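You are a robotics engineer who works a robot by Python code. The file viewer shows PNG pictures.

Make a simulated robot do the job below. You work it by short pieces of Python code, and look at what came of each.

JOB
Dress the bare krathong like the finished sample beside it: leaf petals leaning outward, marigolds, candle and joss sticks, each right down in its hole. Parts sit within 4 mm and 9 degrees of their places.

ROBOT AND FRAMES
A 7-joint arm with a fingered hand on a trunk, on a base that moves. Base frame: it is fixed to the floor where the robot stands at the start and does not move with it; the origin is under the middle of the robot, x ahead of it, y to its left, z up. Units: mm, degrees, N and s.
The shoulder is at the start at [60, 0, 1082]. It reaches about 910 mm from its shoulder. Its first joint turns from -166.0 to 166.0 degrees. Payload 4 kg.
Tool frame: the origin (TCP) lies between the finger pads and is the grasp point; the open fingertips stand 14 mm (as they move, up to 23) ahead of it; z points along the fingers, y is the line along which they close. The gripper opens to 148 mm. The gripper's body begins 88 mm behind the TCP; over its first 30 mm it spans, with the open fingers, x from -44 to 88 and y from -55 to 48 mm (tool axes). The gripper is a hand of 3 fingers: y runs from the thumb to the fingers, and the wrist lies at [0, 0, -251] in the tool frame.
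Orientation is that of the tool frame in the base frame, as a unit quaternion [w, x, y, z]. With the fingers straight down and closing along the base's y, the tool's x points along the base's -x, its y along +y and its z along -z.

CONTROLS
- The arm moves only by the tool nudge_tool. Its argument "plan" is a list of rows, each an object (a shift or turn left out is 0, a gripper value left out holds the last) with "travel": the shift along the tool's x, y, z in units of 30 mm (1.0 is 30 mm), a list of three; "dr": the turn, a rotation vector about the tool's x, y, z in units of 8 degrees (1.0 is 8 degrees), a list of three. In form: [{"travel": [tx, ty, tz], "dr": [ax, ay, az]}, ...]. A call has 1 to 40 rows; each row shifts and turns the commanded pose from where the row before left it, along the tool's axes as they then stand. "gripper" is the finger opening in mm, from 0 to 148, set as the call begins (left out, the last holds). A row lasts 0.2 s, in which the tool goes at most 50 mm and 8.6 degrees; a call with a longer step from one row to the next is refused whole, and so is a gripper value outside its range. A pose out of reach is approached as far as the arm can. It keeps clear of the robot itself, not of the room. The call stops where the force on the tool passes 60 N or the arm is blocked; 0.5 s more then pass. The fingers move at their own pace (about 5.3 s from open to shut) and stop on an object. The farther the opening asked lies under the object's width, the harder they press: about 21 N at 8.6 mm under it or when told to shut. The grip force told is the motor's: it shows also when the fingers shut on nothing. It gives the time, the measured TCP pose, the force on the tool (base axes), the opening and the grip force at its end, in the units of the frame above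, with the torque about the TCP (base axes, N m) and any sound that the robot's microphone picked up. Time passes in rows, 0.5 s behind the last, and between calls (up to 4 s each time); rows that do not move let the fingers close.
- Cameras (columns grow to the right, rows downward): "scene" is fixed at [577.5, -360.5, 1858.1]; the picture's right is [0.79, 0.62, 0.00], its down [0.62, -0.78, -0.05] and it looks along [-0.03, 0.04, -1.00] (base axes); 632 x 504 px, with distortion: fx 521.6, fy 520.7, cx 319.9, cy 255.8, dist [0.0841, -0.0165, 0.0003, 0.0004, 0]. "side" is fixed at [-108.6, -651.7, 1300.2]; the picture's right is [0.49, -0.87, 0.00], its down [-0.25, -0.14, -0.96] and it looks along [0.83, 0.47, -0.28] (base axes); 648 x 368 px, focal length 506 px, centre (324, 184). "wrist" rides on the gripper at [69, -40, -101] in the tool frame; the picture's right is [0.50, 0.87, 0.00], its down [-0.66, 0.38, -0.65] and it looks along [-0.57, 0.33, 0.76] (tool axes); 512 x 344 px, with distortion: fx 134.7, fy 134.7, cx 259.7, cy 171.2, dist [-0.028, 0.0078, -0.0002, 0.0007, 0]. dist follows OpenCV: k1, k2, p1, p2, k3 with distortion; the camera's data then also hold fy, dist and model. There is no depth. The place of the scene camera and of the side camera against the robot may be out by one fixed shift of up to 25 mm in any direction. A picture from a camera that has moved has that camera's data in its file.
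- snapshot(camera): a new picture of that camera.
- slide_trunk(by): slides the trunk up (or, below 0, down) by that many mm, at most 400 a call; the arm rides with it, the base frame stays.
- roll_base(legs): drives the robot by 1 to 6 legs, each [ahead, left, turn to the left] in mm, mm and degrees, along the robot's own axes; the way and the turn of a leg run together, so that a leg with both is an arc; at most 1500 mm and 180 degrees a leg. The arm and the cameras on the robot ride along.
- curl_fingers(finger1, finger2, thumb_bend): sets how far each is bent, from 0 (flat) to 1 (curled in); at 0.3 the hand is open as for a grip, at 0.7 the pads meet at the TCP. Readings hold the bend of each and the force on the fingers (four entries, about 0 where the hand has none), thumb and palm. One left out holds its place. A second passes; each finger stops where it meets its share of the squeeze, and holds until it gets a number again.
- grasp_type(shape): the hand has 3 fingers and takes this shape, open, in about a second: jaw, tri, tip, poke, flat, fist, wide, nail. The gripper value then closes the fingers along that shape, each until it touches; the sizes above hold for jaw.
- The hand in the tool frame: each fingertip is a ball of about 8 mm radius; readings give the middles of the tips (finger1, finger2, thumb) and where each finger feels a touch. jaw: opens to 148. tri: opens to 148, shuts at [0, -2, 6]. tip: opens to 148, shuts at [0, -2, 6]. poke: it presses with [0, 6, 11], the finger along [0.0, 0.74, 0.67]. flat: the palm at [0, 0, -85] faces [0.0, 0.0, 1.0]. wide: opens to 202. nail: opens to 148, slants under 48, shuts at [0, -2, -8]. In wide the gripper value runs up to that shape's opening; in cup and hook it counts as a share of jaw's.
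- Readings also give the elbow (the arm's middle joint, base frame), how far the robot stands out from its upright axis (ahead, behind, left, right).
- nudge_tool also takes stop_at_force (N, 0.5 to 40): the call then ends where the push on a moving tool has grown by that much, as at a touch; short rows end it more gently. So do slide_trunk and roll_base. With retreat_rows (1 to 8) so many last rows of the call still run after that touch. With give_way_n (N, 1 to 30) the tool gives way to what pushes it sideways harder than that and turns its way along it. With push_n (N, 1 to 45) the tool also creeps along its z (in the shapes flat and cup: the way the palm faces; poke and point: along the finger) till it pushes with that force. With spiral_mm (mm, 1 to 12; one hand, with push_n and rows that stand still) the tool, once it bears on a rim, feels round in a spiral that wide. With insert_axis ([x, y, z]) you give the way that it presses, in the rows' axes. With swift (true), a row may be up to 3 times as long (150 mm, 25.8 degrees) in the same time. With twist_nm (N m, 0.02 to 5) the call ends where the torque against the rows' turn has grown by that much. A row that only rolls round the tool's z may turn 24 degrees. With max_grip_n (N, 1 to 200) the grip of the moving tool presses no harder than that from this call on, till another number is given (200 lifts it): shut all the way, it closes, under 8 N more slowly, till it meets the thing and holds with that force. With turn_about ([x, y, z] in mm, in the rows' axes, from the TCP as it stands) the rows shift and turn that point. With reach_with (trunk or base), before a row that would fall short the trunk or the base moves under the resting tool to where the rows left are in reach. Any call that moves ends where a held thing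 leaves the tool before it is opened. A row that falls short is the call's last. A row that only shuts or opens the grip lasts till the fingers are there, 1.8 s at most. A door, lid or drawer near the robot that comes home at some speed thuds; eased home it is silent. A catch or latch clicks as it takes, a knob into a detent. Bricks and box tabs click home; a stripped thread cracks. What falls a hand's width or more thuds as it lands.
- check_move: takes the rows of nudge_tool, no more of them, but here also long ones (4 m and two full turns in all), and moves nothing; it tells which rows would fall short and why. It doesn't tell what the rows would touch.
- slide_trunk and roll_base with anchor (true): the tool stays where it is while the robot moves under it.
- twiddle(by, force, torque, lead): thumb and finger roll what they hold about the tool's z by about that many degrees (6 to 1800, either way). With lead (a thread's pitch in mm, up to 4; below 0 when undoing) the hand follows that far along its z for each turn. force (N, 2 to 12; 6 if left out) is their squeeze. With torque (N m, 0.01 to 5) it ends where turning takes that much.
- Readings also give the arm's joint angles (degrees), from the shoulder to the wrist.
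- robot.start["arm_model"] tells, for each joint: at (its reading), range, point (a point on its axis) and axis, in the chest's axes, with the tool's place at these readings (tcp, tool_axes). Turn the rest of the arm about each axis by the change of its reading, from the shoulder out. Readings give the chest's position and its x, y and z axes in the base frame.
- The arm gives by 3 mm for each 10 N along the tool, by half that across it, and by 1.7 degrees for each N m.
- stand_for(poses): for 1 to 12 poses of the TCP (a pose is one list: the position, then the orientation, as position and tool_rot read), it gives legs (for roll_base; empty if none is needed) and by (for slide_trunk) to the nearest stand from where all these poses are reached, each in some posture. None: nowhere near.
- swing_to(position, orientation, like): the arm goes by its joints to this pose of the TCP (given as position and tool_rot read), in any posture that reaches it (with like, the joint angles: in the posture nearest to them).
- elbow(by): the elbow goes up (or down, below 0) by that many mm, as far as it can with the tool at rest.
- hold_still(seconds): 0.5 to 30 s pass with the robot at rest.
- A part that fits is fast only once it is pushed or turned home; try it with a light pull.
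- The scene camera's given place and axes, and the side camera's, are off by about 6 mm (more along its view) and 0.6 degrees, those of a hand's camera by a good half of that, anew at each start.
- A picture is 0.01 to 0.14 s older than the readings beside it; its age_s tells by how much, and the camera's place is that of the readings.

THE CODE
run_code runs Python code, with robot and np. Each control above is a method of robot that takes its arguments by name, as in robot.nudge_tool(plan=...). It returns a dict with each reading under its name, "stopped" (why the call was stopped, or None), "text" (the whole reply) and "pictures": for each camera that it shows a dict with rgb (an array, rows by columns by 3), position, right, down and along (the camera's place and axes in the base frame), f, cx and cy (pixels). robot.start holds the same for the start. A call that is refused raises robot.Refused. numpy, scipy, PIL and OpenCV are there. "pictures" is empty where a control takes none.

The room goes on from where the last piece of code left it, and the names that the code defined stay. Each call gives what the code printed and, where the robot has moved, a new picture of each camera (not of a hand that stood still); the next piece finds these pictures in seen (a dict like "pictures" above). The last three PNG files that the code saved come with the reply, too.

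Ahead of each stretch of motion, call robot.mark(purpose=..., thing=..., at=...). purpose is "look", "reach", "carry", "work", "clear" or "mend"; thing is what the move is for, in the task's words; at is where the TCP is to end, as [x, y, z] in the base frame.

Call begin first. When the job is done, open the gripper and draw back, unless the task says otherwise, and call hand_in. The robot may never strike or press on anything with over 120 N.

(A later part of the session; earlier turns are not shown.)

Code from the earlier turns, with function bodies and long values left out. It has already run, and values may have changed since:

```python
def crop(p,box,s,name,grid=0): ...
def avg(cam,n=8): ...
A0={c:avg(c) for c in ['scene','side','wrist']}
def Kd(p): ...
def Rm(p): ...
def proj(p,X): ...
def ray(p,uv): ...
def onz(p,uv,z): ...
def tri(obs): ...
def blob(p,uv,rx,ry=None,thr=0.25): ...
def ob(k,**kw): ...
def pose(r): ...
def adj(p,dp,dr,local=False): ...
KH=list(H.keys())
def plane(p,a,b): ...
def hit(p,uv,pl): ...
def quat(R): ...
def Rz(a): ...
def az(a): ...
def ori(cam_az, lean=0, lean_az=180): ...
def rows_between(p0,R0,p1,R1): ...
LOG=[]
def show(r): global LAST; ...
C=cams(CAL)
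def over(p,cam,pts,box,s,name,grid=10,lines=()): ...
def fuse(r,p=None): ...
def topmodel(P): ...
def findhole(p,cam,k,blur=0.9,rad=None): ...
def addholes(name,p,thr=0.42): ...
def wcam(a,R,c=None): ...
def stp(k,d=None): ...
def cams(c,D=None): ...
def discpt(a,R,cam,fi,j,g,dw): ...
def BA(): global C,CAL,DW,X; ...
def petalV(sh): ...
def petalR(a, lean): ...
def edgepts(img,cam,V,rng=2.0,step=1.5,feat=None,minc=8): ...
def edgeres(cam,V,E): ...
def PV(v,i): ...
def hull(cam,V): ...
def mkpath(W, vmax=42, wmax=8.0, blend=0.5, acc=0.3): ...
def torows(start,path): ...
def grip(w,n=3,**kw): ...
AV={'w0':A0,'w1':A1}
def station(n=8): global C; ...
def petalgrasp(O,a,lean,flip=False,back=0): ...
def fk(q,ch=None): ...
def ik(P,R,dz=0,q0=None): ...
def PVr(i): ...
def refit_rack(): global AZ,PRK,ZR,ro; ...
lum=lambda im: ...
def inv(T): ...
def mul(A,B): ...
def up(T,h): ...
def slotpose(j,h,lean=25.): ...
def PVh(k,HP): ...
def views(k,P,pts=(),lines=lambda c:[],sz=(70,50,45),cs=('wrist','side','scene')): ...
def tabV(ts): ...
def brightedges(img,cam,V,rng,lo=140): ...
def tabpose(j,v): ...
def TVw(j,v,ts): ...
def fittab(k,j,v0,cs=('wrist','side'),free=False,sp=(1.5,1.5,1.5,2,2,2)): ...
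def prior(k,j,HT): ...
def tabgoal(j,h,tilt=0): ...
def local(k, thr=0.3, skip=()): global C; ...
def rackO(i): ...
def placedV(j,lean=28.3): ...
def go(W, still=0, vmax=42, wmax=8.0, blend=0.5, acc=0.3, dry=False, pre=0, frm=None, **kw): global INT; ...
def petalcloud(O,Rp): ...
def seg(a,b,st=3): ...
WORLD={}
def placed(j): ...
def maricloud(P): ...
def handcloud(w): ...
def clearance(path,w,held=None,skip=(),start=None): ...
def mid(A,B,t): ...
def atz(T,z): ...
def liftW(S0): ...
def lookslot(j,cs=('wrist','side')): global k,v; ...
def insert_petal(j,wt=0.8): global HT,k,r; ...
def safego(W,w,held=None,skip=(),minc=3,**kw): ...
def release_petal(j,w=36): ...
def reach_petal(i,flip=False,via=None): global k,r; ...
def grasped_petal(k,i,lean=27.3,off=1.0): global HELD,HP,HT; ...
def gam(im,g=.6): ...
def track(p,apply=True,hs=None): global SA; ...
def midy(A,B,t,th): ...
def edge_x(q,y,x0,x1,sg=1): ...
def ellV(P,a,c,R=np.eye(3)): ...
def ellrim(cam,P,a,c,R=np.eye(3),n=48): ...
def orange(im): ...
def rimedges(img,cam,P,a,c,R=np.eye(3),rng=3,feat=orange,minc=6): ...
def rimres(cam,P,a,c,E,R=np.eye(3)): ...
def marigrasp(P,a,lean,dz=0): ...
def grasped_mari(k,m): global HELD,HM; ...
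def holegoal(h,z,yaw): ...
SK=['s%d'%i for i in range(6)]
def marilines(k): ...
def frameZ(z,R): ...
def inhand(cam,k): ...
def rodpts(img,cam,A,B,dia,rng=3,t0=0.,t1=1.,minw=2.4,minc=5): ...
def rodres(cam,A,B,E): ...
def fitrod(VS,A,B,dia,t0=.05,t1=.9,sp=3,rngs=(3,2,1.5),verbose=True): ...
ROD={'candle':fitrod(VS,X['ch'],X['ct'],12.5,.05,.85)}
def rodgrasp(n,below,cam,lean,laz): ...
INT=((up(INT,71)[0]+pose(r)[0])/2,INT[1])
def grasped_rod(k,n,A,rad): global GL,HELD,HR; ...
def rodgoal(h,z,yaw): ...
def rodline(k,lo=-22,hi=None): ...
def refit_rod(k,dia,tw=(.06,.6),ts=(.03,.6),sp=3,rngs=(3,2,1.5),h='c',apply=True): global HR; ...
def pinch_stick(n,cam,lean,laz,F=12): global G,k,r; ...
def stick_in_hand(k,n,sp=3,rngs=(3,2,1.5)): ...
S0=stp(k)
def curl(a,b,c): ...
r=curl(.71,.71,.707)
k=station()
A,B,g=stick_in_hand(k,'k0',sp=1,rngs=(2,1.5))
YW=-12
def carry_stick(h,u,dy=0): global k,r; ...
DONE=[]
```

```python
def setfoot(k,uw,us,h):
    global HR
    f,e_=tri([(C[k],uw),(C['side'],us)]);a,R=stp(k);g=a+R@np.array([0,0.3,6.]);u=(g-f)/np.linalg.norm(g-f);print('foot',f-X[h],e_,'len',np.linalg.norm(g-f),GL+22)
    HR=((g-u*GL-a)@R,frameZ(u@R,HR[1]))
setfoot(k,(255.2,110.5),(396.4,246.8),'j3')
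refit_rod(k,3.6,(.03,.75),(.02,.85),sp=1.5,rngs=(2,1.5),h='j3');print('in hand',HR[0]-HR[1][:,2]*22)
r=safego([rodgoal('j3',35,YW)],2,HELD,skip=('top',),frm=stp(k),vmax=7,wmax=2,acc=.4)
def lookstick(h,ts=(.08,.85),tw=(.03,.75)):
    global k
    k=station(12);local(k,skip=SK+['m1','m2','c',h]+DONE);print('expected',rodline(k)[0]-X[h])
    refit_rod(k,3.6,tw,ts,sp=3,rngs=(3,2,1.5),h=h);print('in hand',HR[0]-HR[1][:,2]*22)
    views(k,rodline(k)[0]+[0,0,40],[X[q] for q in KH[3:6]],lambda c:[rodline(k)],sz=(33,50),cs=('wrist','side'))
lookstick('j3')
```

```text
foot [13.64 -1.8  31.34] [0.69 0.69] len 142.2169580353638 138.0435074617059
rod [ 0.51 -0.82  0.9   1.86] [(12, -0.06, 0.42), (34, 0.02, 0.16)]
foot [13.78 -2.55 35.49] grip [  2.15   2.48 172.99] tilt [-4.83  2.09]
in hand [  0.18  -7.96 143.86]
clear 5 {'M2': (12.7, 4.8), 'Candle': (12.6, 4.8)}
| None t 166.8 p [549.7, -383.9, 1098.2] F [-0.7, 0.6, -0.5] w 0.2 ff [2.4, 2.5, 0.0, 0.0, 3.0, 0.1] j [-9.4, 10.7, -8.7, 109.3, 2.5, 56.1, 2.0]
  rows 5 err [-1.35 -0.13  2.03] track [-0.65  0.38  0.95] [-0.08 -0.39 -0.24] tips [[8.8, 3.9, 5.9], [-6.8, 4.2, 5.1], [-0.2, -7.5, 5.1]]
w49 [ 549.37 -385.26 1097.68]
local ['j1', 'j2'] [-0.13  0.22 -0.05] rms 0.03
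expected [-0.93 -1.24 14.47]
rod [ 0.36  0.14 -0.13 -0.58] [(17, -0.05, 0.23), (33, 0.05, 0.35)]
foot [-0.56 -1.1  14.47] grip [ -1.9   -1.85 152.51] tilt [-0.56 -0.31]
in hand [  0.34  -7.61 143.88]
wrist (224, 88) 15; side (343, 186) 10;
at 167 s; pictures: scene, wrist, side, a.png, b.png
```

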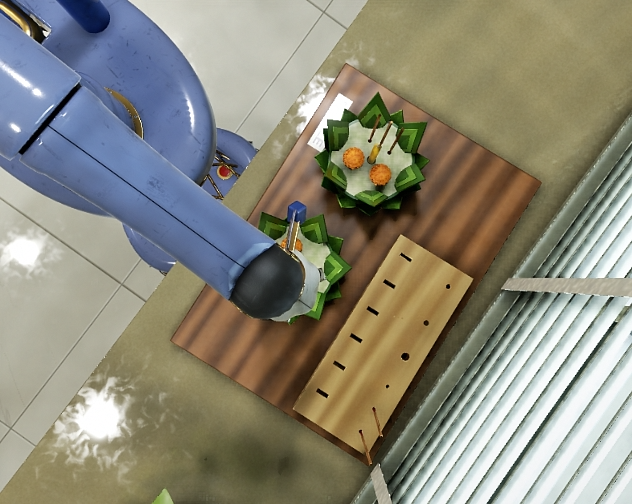

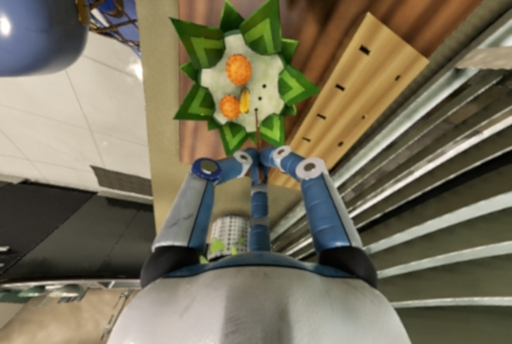

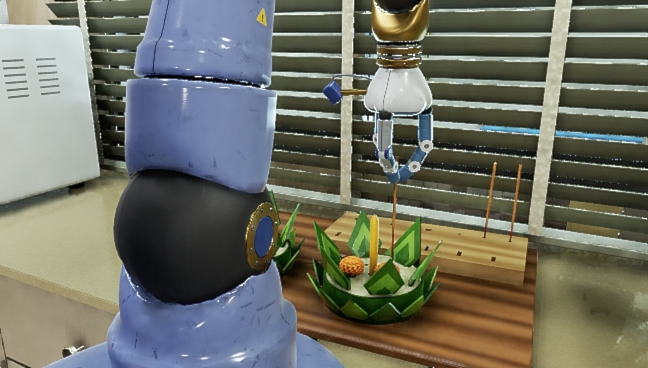

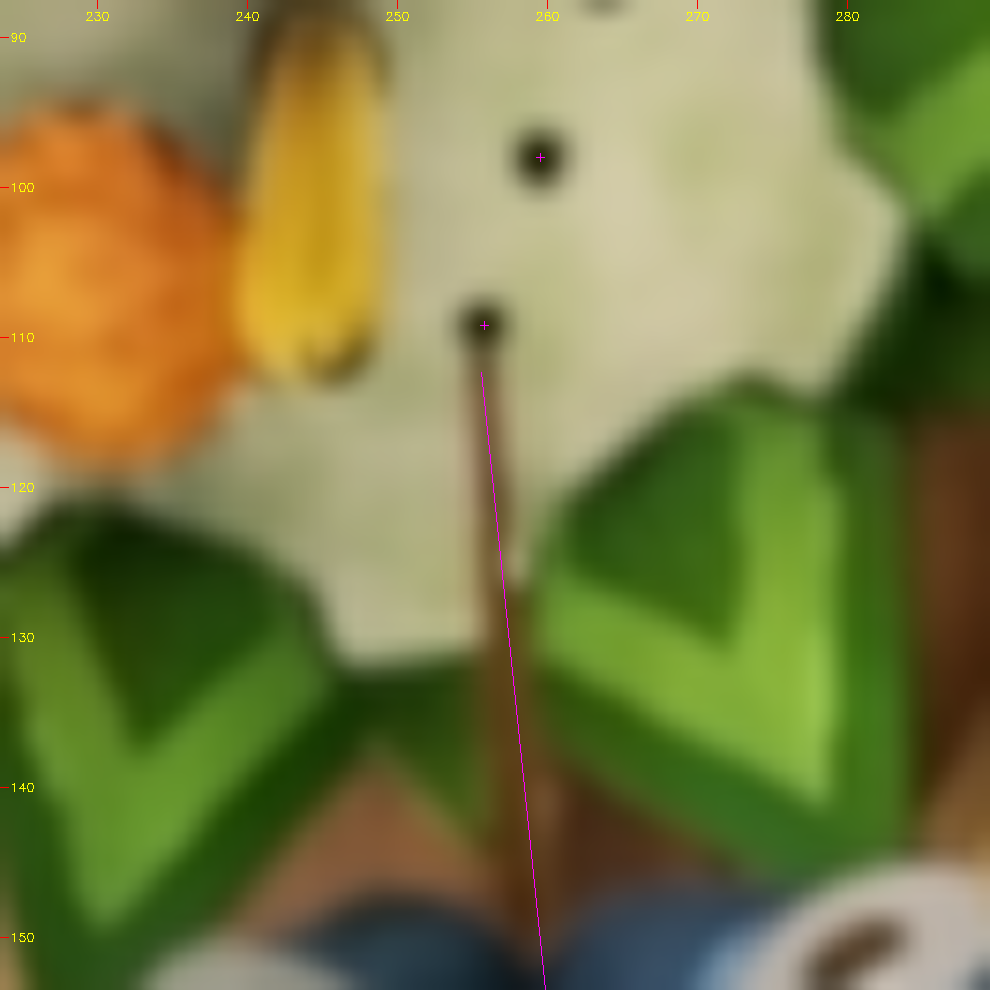

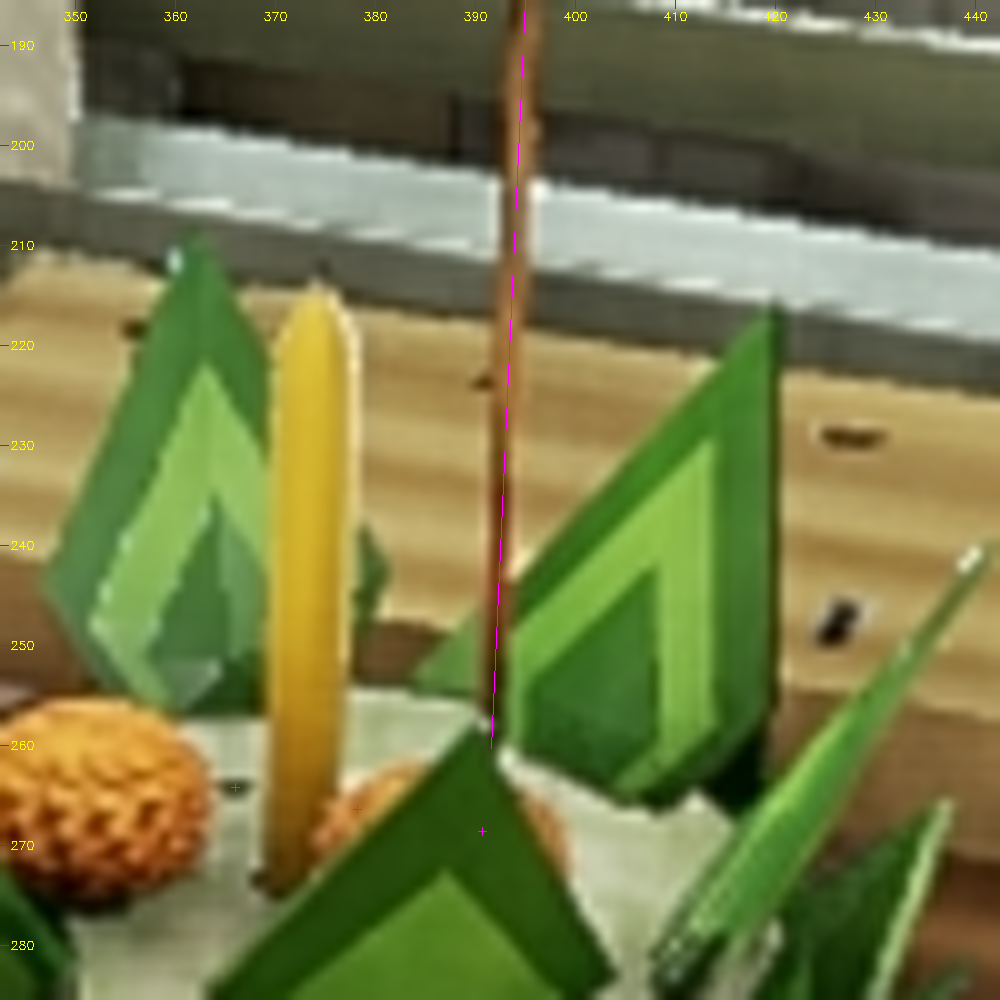

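```python
def insert_stick(h,d):
    global k,r
    S0=stp(k);z=rodline(k,0)[0][2]-X[h][2]
    r=go([up(S0,[d[0],d[1],-3]),up(S0,[d[0],d[1],-z-2.5])],frm=S0,vmax=4,stop_at_force=2.5,acc=.5,blend=.25)
    k=station();local(k,skip=SK+['m1','m2','c',h]+DONE);print('mouth point',rodline(k,0)[0]-X[h])
    views(k,rodline(k)[0]+[0,0,80],[X[q] for q in KH[3:6]],lambda c:[rodline(k,0,143)],sz=(45,60),cs=('wrist','side'))
insert_stick('j3',(.65,.85))
```

```text
| stopped in row 11: the force on the tool changed by as much as was asked; the commanded pose now lies on the row's line, as far along as the tool got t 169.6 p [551.0, -383.6, 1060.2] F [0.2, -0.2, -0.6] w 0.2 ff [3.0, 2.7, 0.0, 0.0, 3.1, 0.0] j [-9.1, 13.8, -8.4, 112.4, 3.2, 49.8, 1.4]
  rows 11 err [1.12 0.59 1.54] track [ 0.27 -0.27  0.  ] [-0.07 -0.33 -0.2 ] tips [[8.8, 3.9, 5.9], [-8.1, 3.7, 5.2], [-0.2, -7.5, 5.1]]
w50 [ 551.52 -384.76 1060.15]
local ['j1', 'j2'] [-0.32  0.27 -0.09] rms 0.08
mouth point [ 1.28 -0.67 -1.1 ]
wrist (213, 88) 11; side (333, 174) 8;
at 170 s; pictures: scene, wrist, side, a.png, b.png
```

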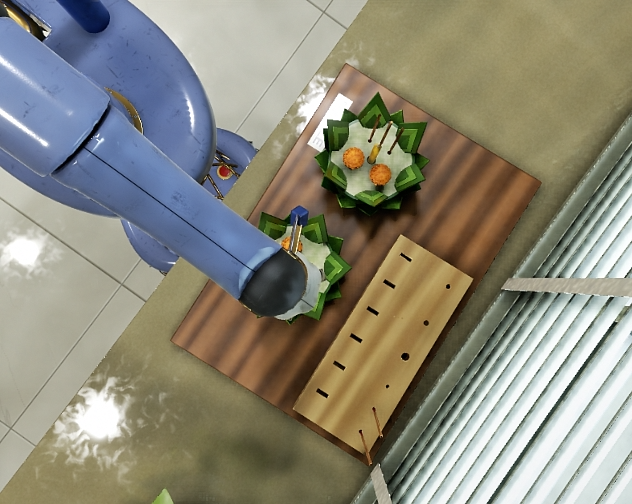

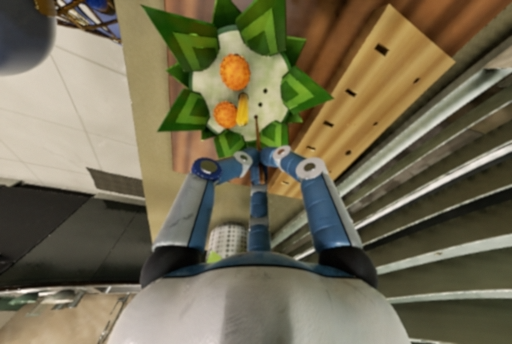

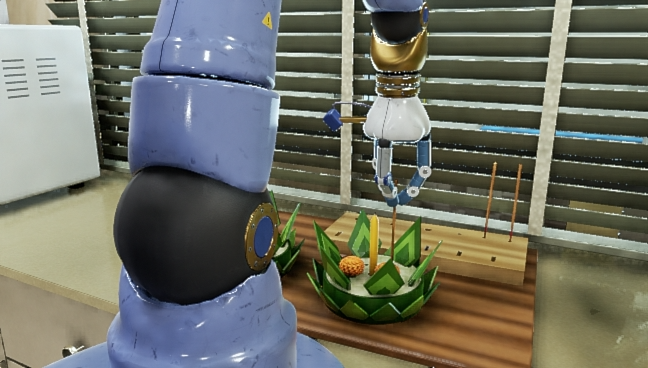

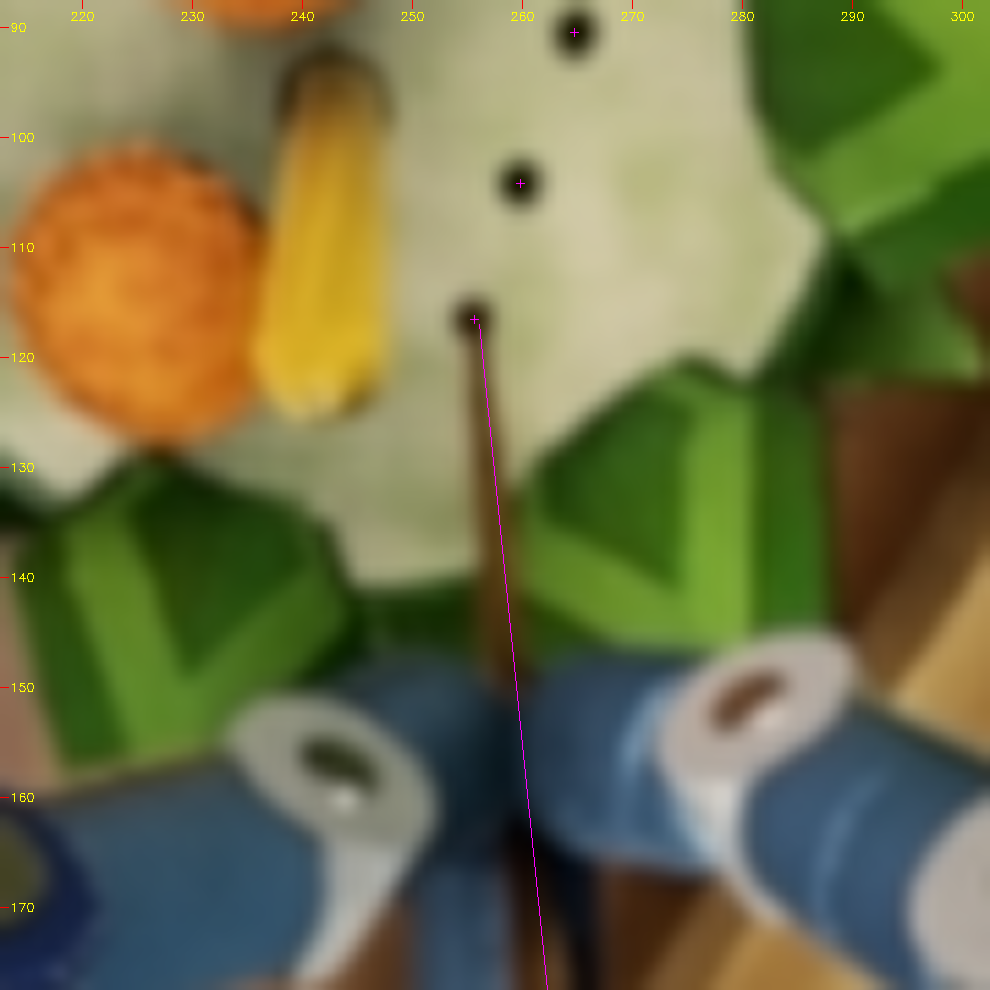

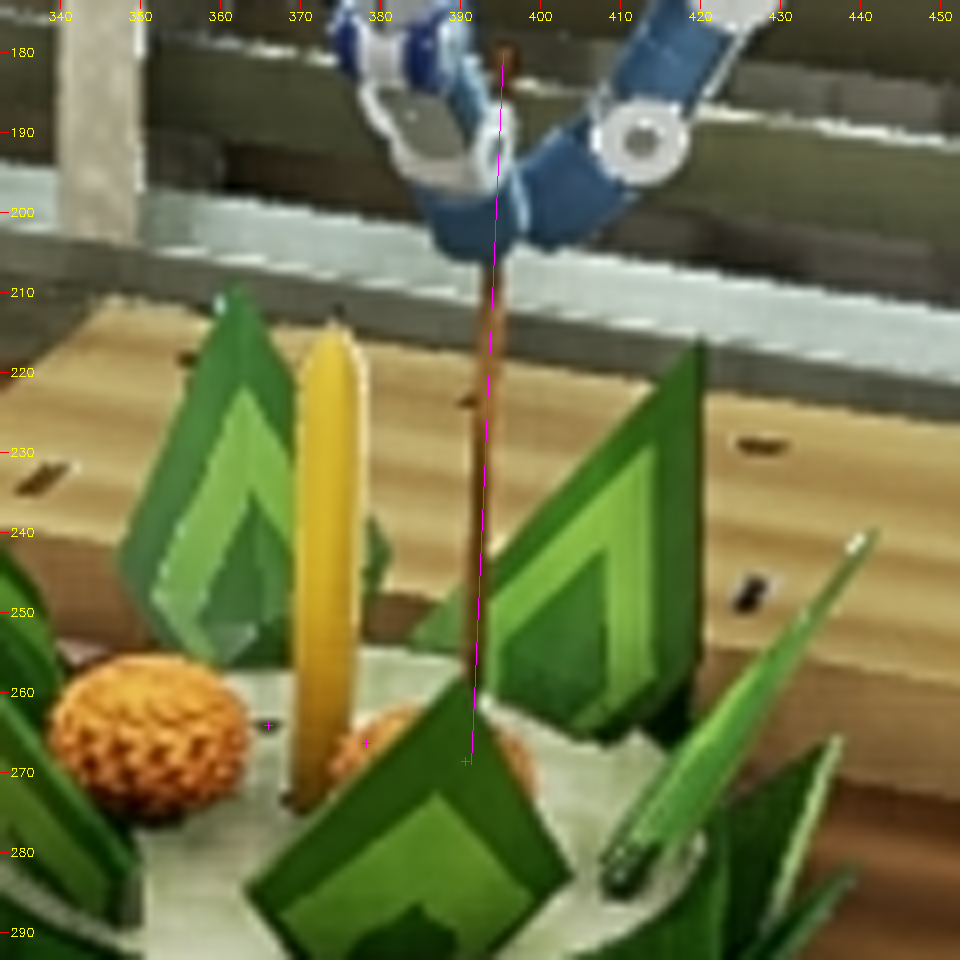

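```python
print(LOG[-1]['text'])
views(k,X['c']+[0,0,70],[X[q] for q in KH[3:6]],lambda c:[rodline(k,0,143)],sz=(100,100),cs=('wrist','side'))
```

```text
t: 169.6
position: [551.0, -383.6, 1060.2]
tool_rot: [0.022, 0.722, 0.691, 0.03]
contact_force: [0.2, -0.2, -0.6]
torque: [-0.01, -0.01, 0.02]
grip_width: 0.2
finger_force: 4.3
shape: fingers
bend: [0.69, 0.7, 0.7]
finger forces: [3.0, 2.7, 0.0, 0.0, 3.1, 0.0]
fingertips: [[8.8, 3.9, 5.9], [-8.1, 3.7, 5.2], [-0.2, -7.5, 5.1]]
touch: [[2.1, 0.7, 5.8], [-1.6, 0.5, 6.3], [-0.1, -1.2, 5.9]]
joint angles: [-9.1, 13.8, -8.4, 112.4, 3.2, 49.8, 1.4]
elbow: [250.3, -384.7, 1470.4]
joints allow a turn about the tool's z of: [220.0, -180.0]
trunk travel left (down, up): [-588.0, 2.0]
robot x, y, heading: [77.5, -402.0, 0.2]
stands out: [519.0, 321.0, 331.0, 321.0]
chest position: [75.6, -398.1, 1153.6]
chest axes: [[1.0, -0.0014, -0.0001], [0.0014, 1.0, -0.0001], [0.0001, 0.0001, 1.0]]
stopped in row 11: the force on the tool changed by as much as was asked; the commanded pose now lies on the row's line, as far along as the tool got
wrist (141, 14) 5; side (274, 130) 5;
at 170 s; pictures: a.png, b.png
```

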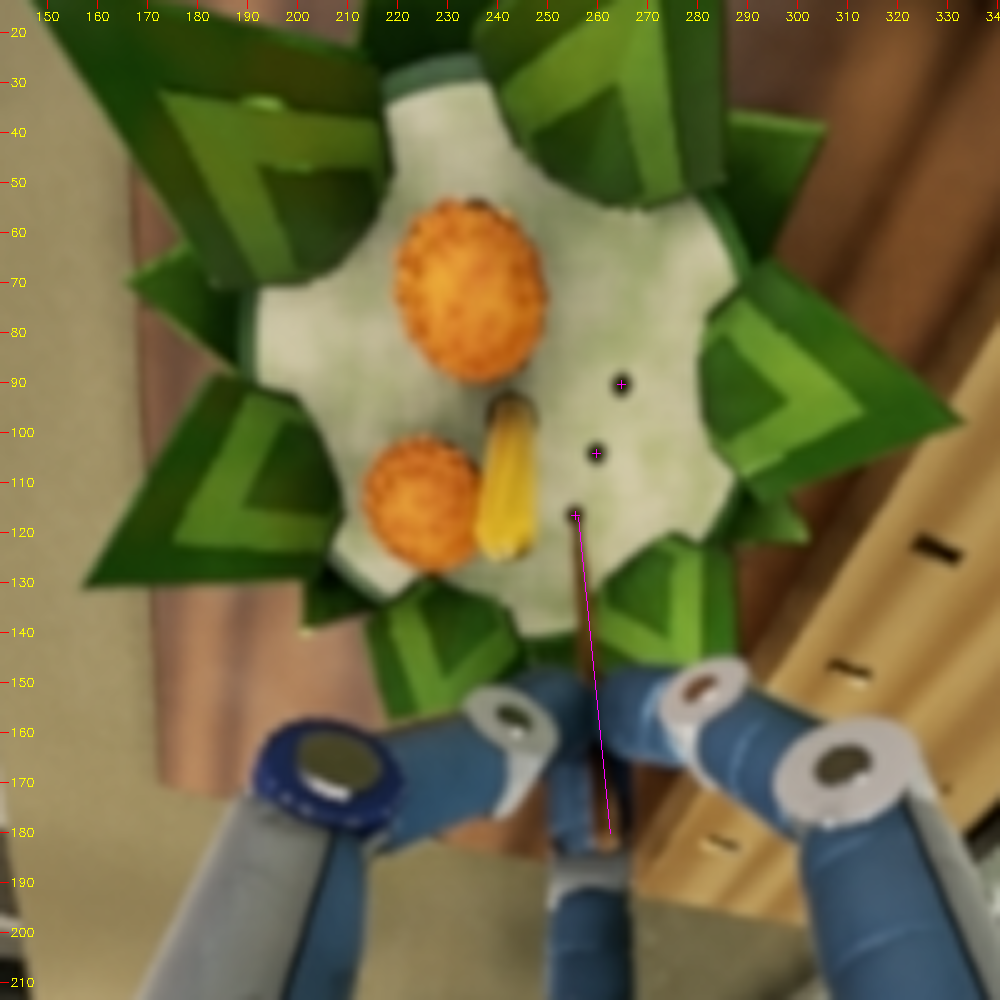

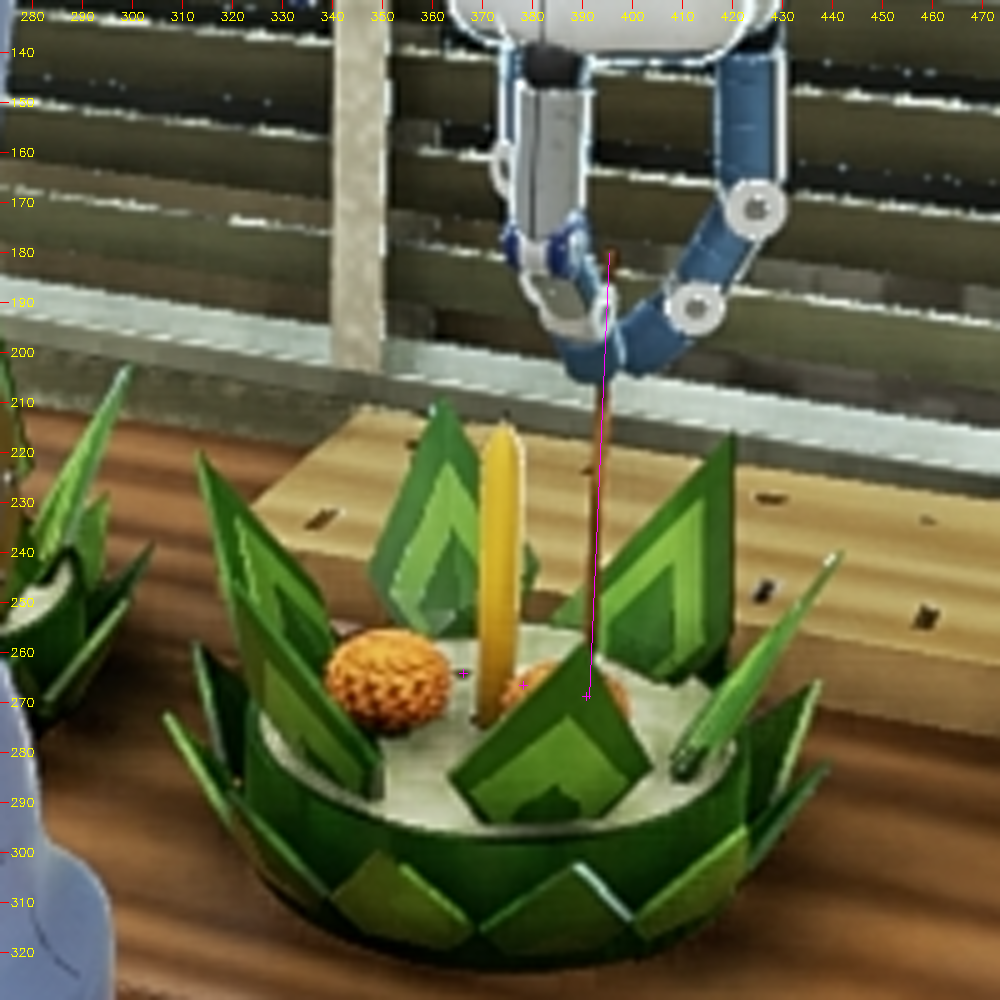

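```python
DONE.append('j3'); WORLD['J3']=(seg(X['j3'],X['j3']+[0,0,143]),3)
G=rodgrasp('k1',25,140,8,174);print(G[0])
T=up(INT,[1,0,50])
robot.mark(purpose='clear',thing='joss stick',at=T[0].tolist())
r=safego([T],28,skip=('J3',),gripper=28,pre=3,vmax=20,acc=.4)
k=station()
views(k,X['j3']+[0,0,70],[X[q] for q in KH[3:6]],lambda c:[],sz=(70,70),cs=('wrist','side'))
```

```text
[ 785.98 -473.79 1050.14]
clear 5 {'Candle': (12.1, 0.0)}
| None t 172.6 p [550.6, -384.5, 1112.3] F [0.3, 0.0, -0.4] w 26.9 ff [0.0, 0.0, 0.1, 0.1, 0.0, 0.1] j [-9.3, 10.0, -8.5, 107.5, 2.3, 58.5, 2.4]
  rows 8 err [-1.17 -1.13  2.1 ] track [-1.17 -1.13  2.1 ] [-0.06 -0.28 -0.17] tips [[18.0, 11.5, 5.8], [-19.8, 10.2, 5.9], [-0.7, -22.5, 6.0]]
w51 [ 551.23 -384.71 1113.06]
wrist (186, 50) 7; side (323, 156) 7;
at 173 s; pictures: scene, wrist, side, a.png, b.png
```

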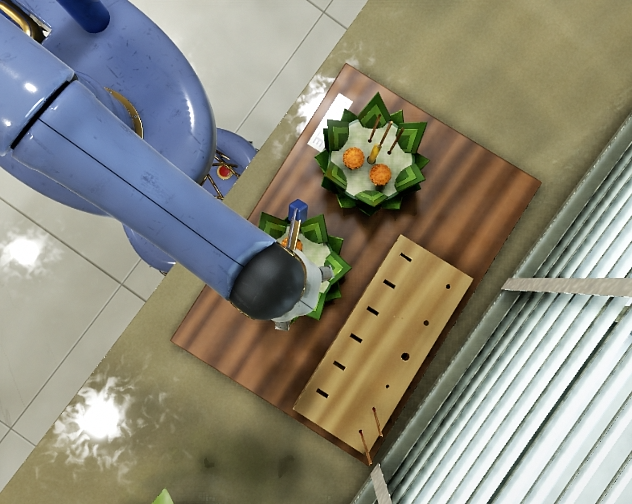

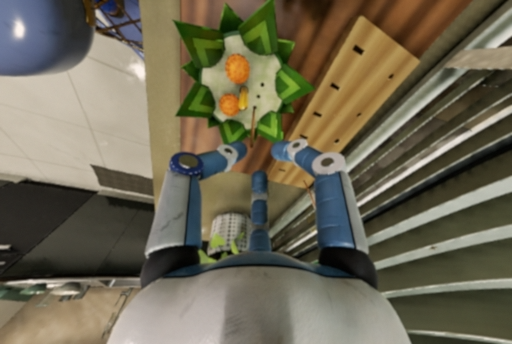

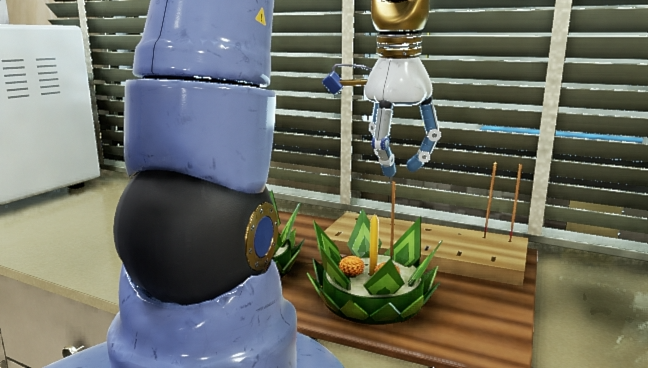

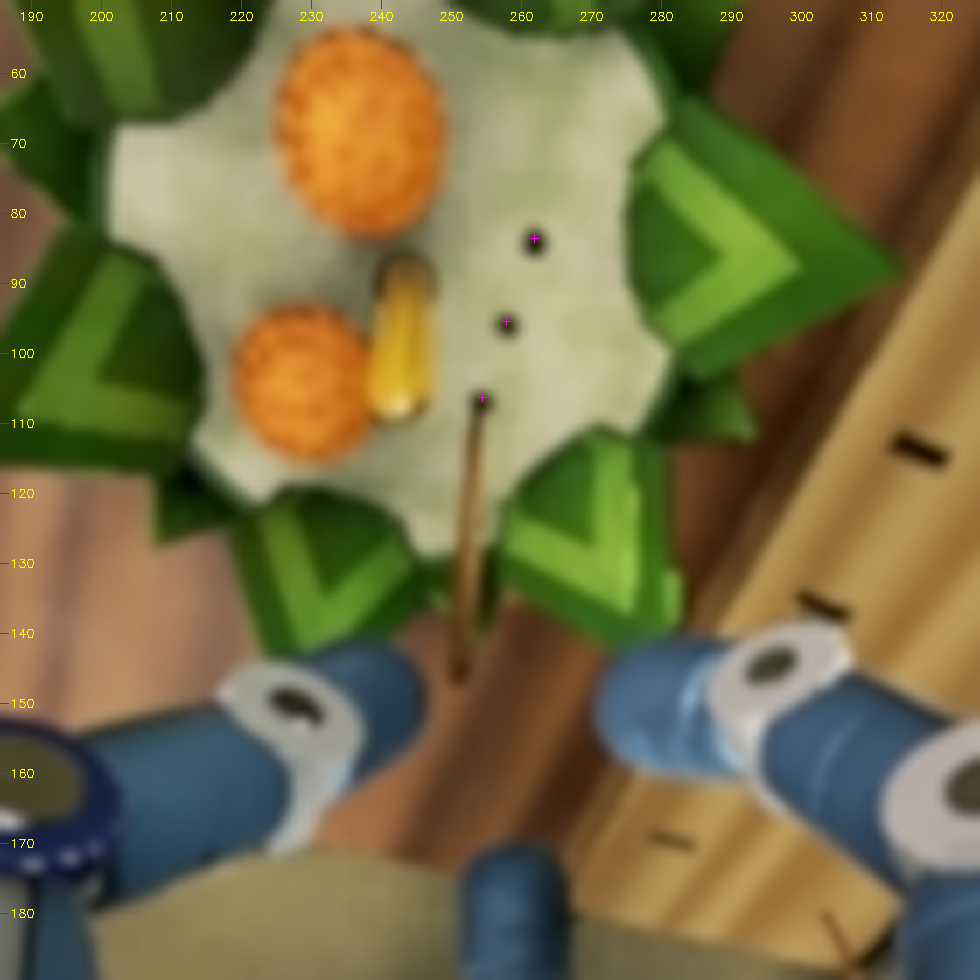

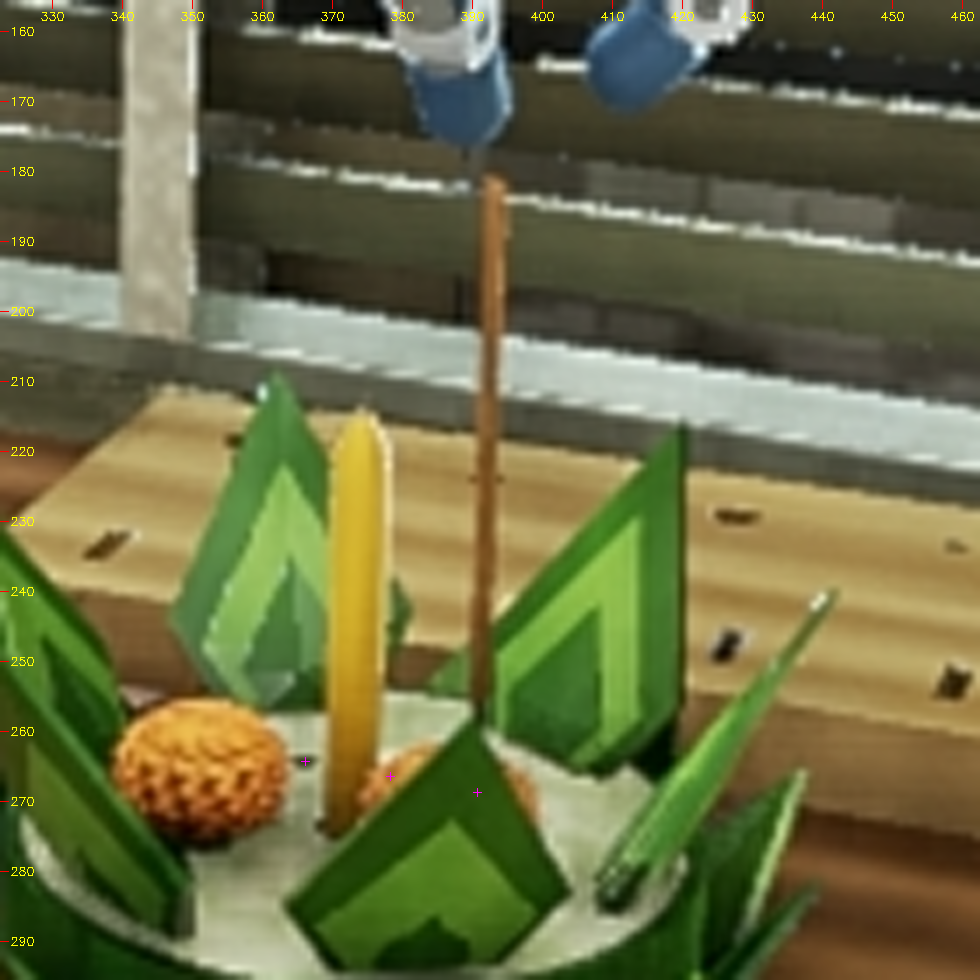

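```python
t3,e=tri([(C[k],(251,145.3)),(C['side'],(393.1,180.8))]);print(t3,t3-X['j3'],e)
WORLD['J3']=(seg(X['j3'],t3),2.2)
G=rodgrasp('k1',25,140,8,174)
W=[atz(mid(INT,G,.8),1106), up(G,[-5,0,52]), up(G,18)]
print(clearance(mkpath([INT]+W,vmax=30,blend=.35),28));go(W,vmax=30,blend=.35,dry=True);
A,B=ROD['k1'];u=(B-A)/np.linalg.norm(B-A);print(u)
for q in [G,up(G,u*[1,1,0]*20+[0,0,38]),up(G,[-25,5,70])]:
    print(np.linalg.norm(q[0]-q[1][:,2]*251-np.array([135.6,-398.1,1153.6])))
```

```text
[ 543.2  -384.07 1082.77] [ -9.44  -2.21 143.65] [0.69 0.69]
clear 12 {'k1': (9.1, 11.0), 'k2': (14.4, 11.8), 'J3': (10.0, 1.0), 'blind': (13.8, 11.8)}
9.1
12 every row is in reach

[-0.01 -0.03  1.  ]
636.5997241053306
646.2218091528654
632.1556857966757
at 173 s; pictures: scene, wrist, side
```

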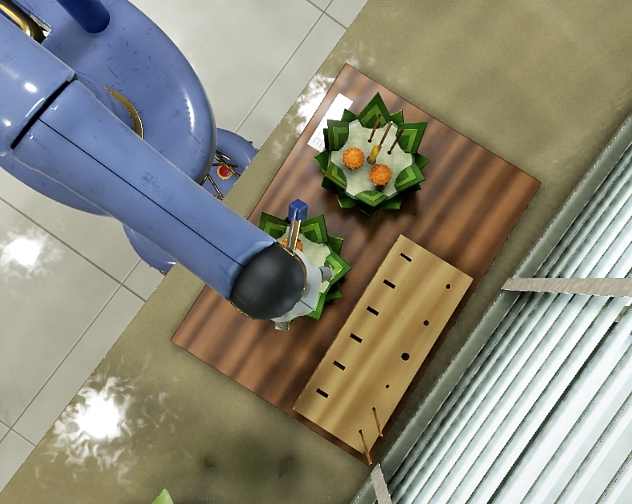

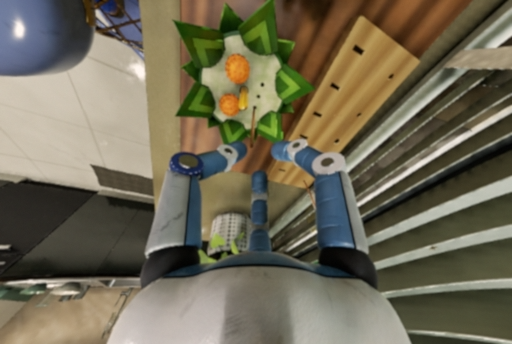

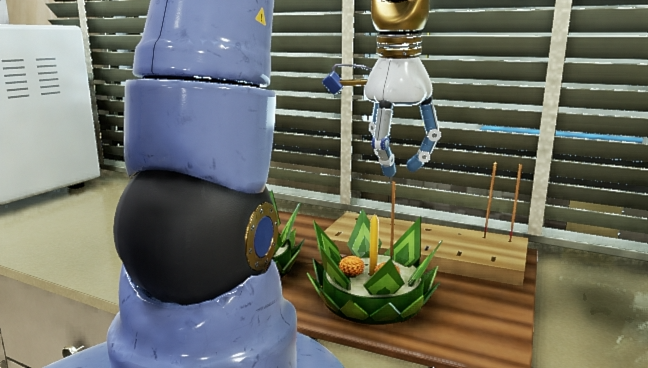

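```python
n='k1'
robot.mark(purpose='reach',thing='joss stick',at=G[0].tolist())
r=safego(W,28,minc=3,vmax=30,blend=.35)
k=station()
old=ROD[n]
ROD[n]=fitrod([(AV[k]['wrist']['rgb'],C[k],(.1,.97)),(A0['side']['rgb'],C['side'],(.05,.95))],*ROD[n],4,sp=1,rngs=(2,1.5,1.2))
print(old,ROD[n])
views(k,ROD[n][1]-[0,0,40],[],lambda c:[np.array(ROD[n])],sz=(50,55),cs=('wrist','side'))
```

```text
clear 12 {'k1': (9.1, 11.0), 'k2': (14.4, 11.8), 'J3': (10.0, 1.0), 'blind': (13.8, 11.8)}
| None t 175.3 p [786.5, -473.0, 1069.6] F [0.5, 0.2, -0.3] w 26.9 ff [0.0, 0.0, 0.1, 0.0, 0.0, 0.0] j [5.0, 54.9, -4.6, 41.4, 4.2, 76.1, -28.0]
  rows 12 err [0.52 0.79 1.46] track [0.51 0.8  1.46] [ 0.3   0.36 -0.23] tips [[18.0, 11.5, 5.8], [-19.8, 10.2, 5.9], [-0.7, -22.5, 6.0]]
w52 [ 786.21 -472.97 1069.74]
rod [ 1.47 -0.24  0.88 -0.66] [(26, -0.02, 0.41), (34, 0.0, 0.21)]
(array([ 787.83, -469.92,  925.88]), array([ 786.52, -474.71, 1069.68])) (array([ 789.3 , -470.16,  925.88]), array([ 787.4 , -475.37, 1069.68]))
wrist (205, 93) 10; side (437, 129) 9;
at 175 s; pictures: scene, wrist, side, a.png, b.png
```

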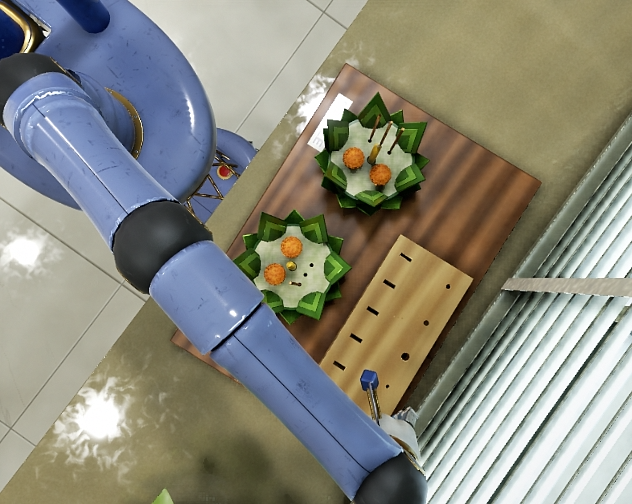

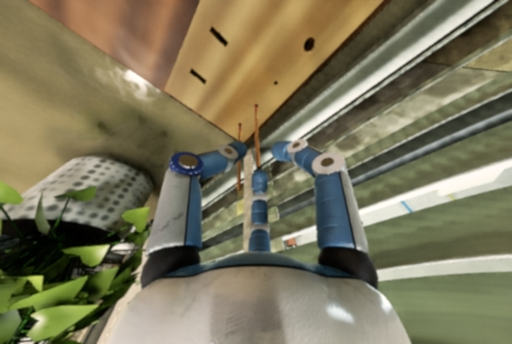

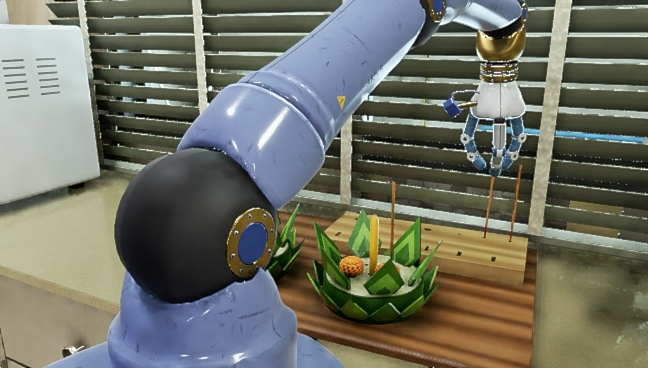

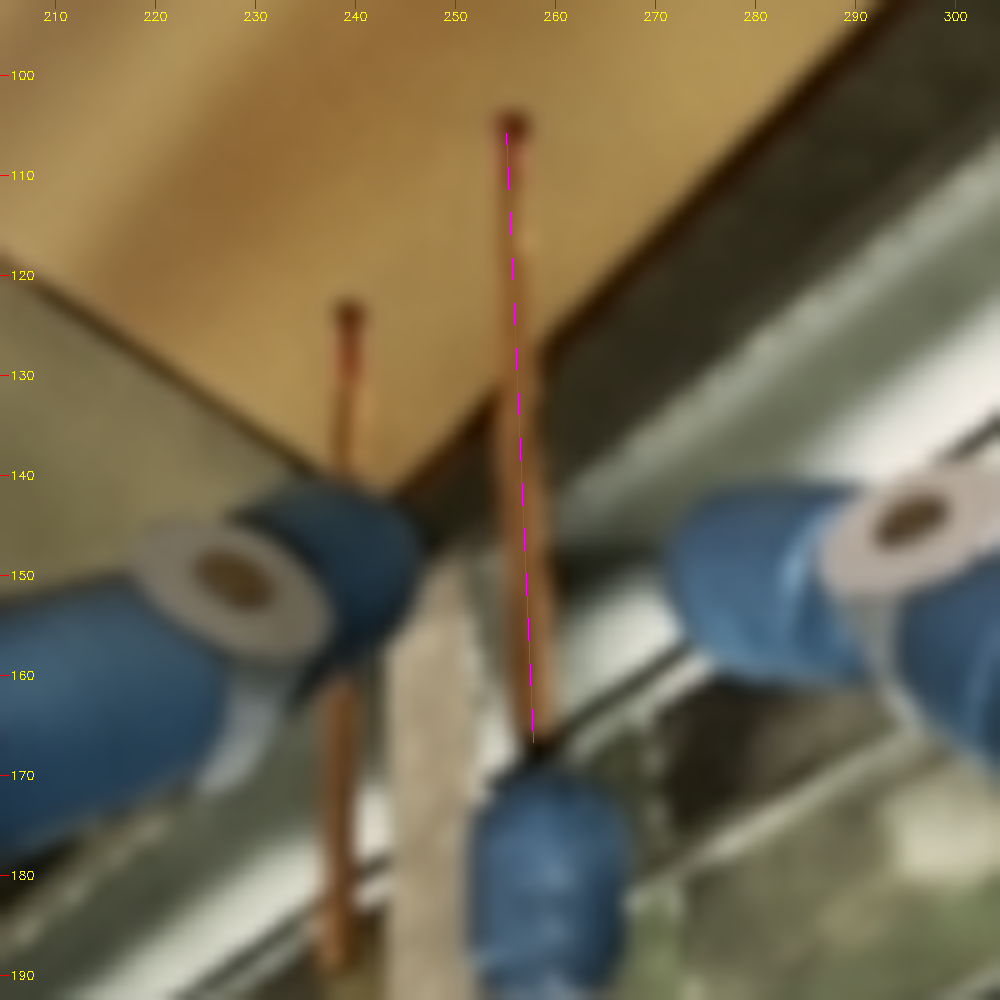

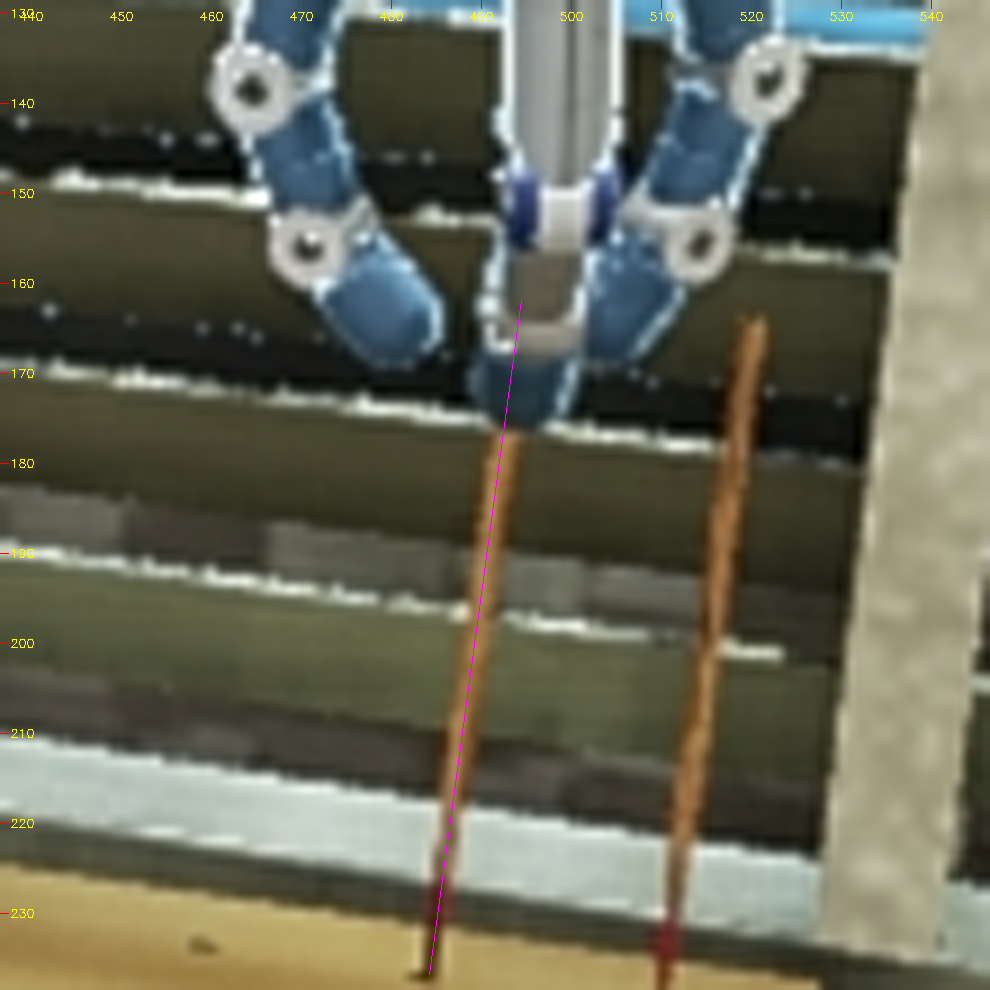

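```python
G=rodgrasp('k1',25,140,8,174)
r=go([G],frm=stp(k),vmax=10,acc=.5,gripper=16)
k=station(); A,B,g=stick_in_hand(k,n)
views(k,ROD[n][1]-[0,0,40],[],lambda c:[np.array([A,B])],sz=(50,55),cs=('wrist','side'))
```

```text
| None t 176.4 p [786.6, -475.7, 1048.7] F [0.5, 0.3, -0.8] w 14.7 ff [0.0, 0.0, 0.0, 0.0, 0.0, 0.0] j [5.0, 54.8, -4.6, 45.2, 4.0, 71.9, -28.7]
  rows 3 err [-0.37 -1.31 -1.45] track [-0.32 -0.54 -0.07] [0.12 0.16 0.14] tips [[14.5, 8.1, 6.4], [-14.7, 7.8, 6.8], [0.5, -15.3, 6.9]]
w53 [ 787.04 -476.21 1048.2 ]
rod [-0.41 -0.16  0.02 -0.12] [(19, -0.01, 0.57), (4, -0.05, 0.23), (23, 0.04, 0.21)]
[ 788.89 -470.33  925.88] [ 787.42 -475.49 1069.68] grip point [1.71 0.51 5.5 ]
wrist (208, 102) 10; side (437, 129) 9;
at 176 s; pictures: scene, wrist, side, a.png, b.png
```

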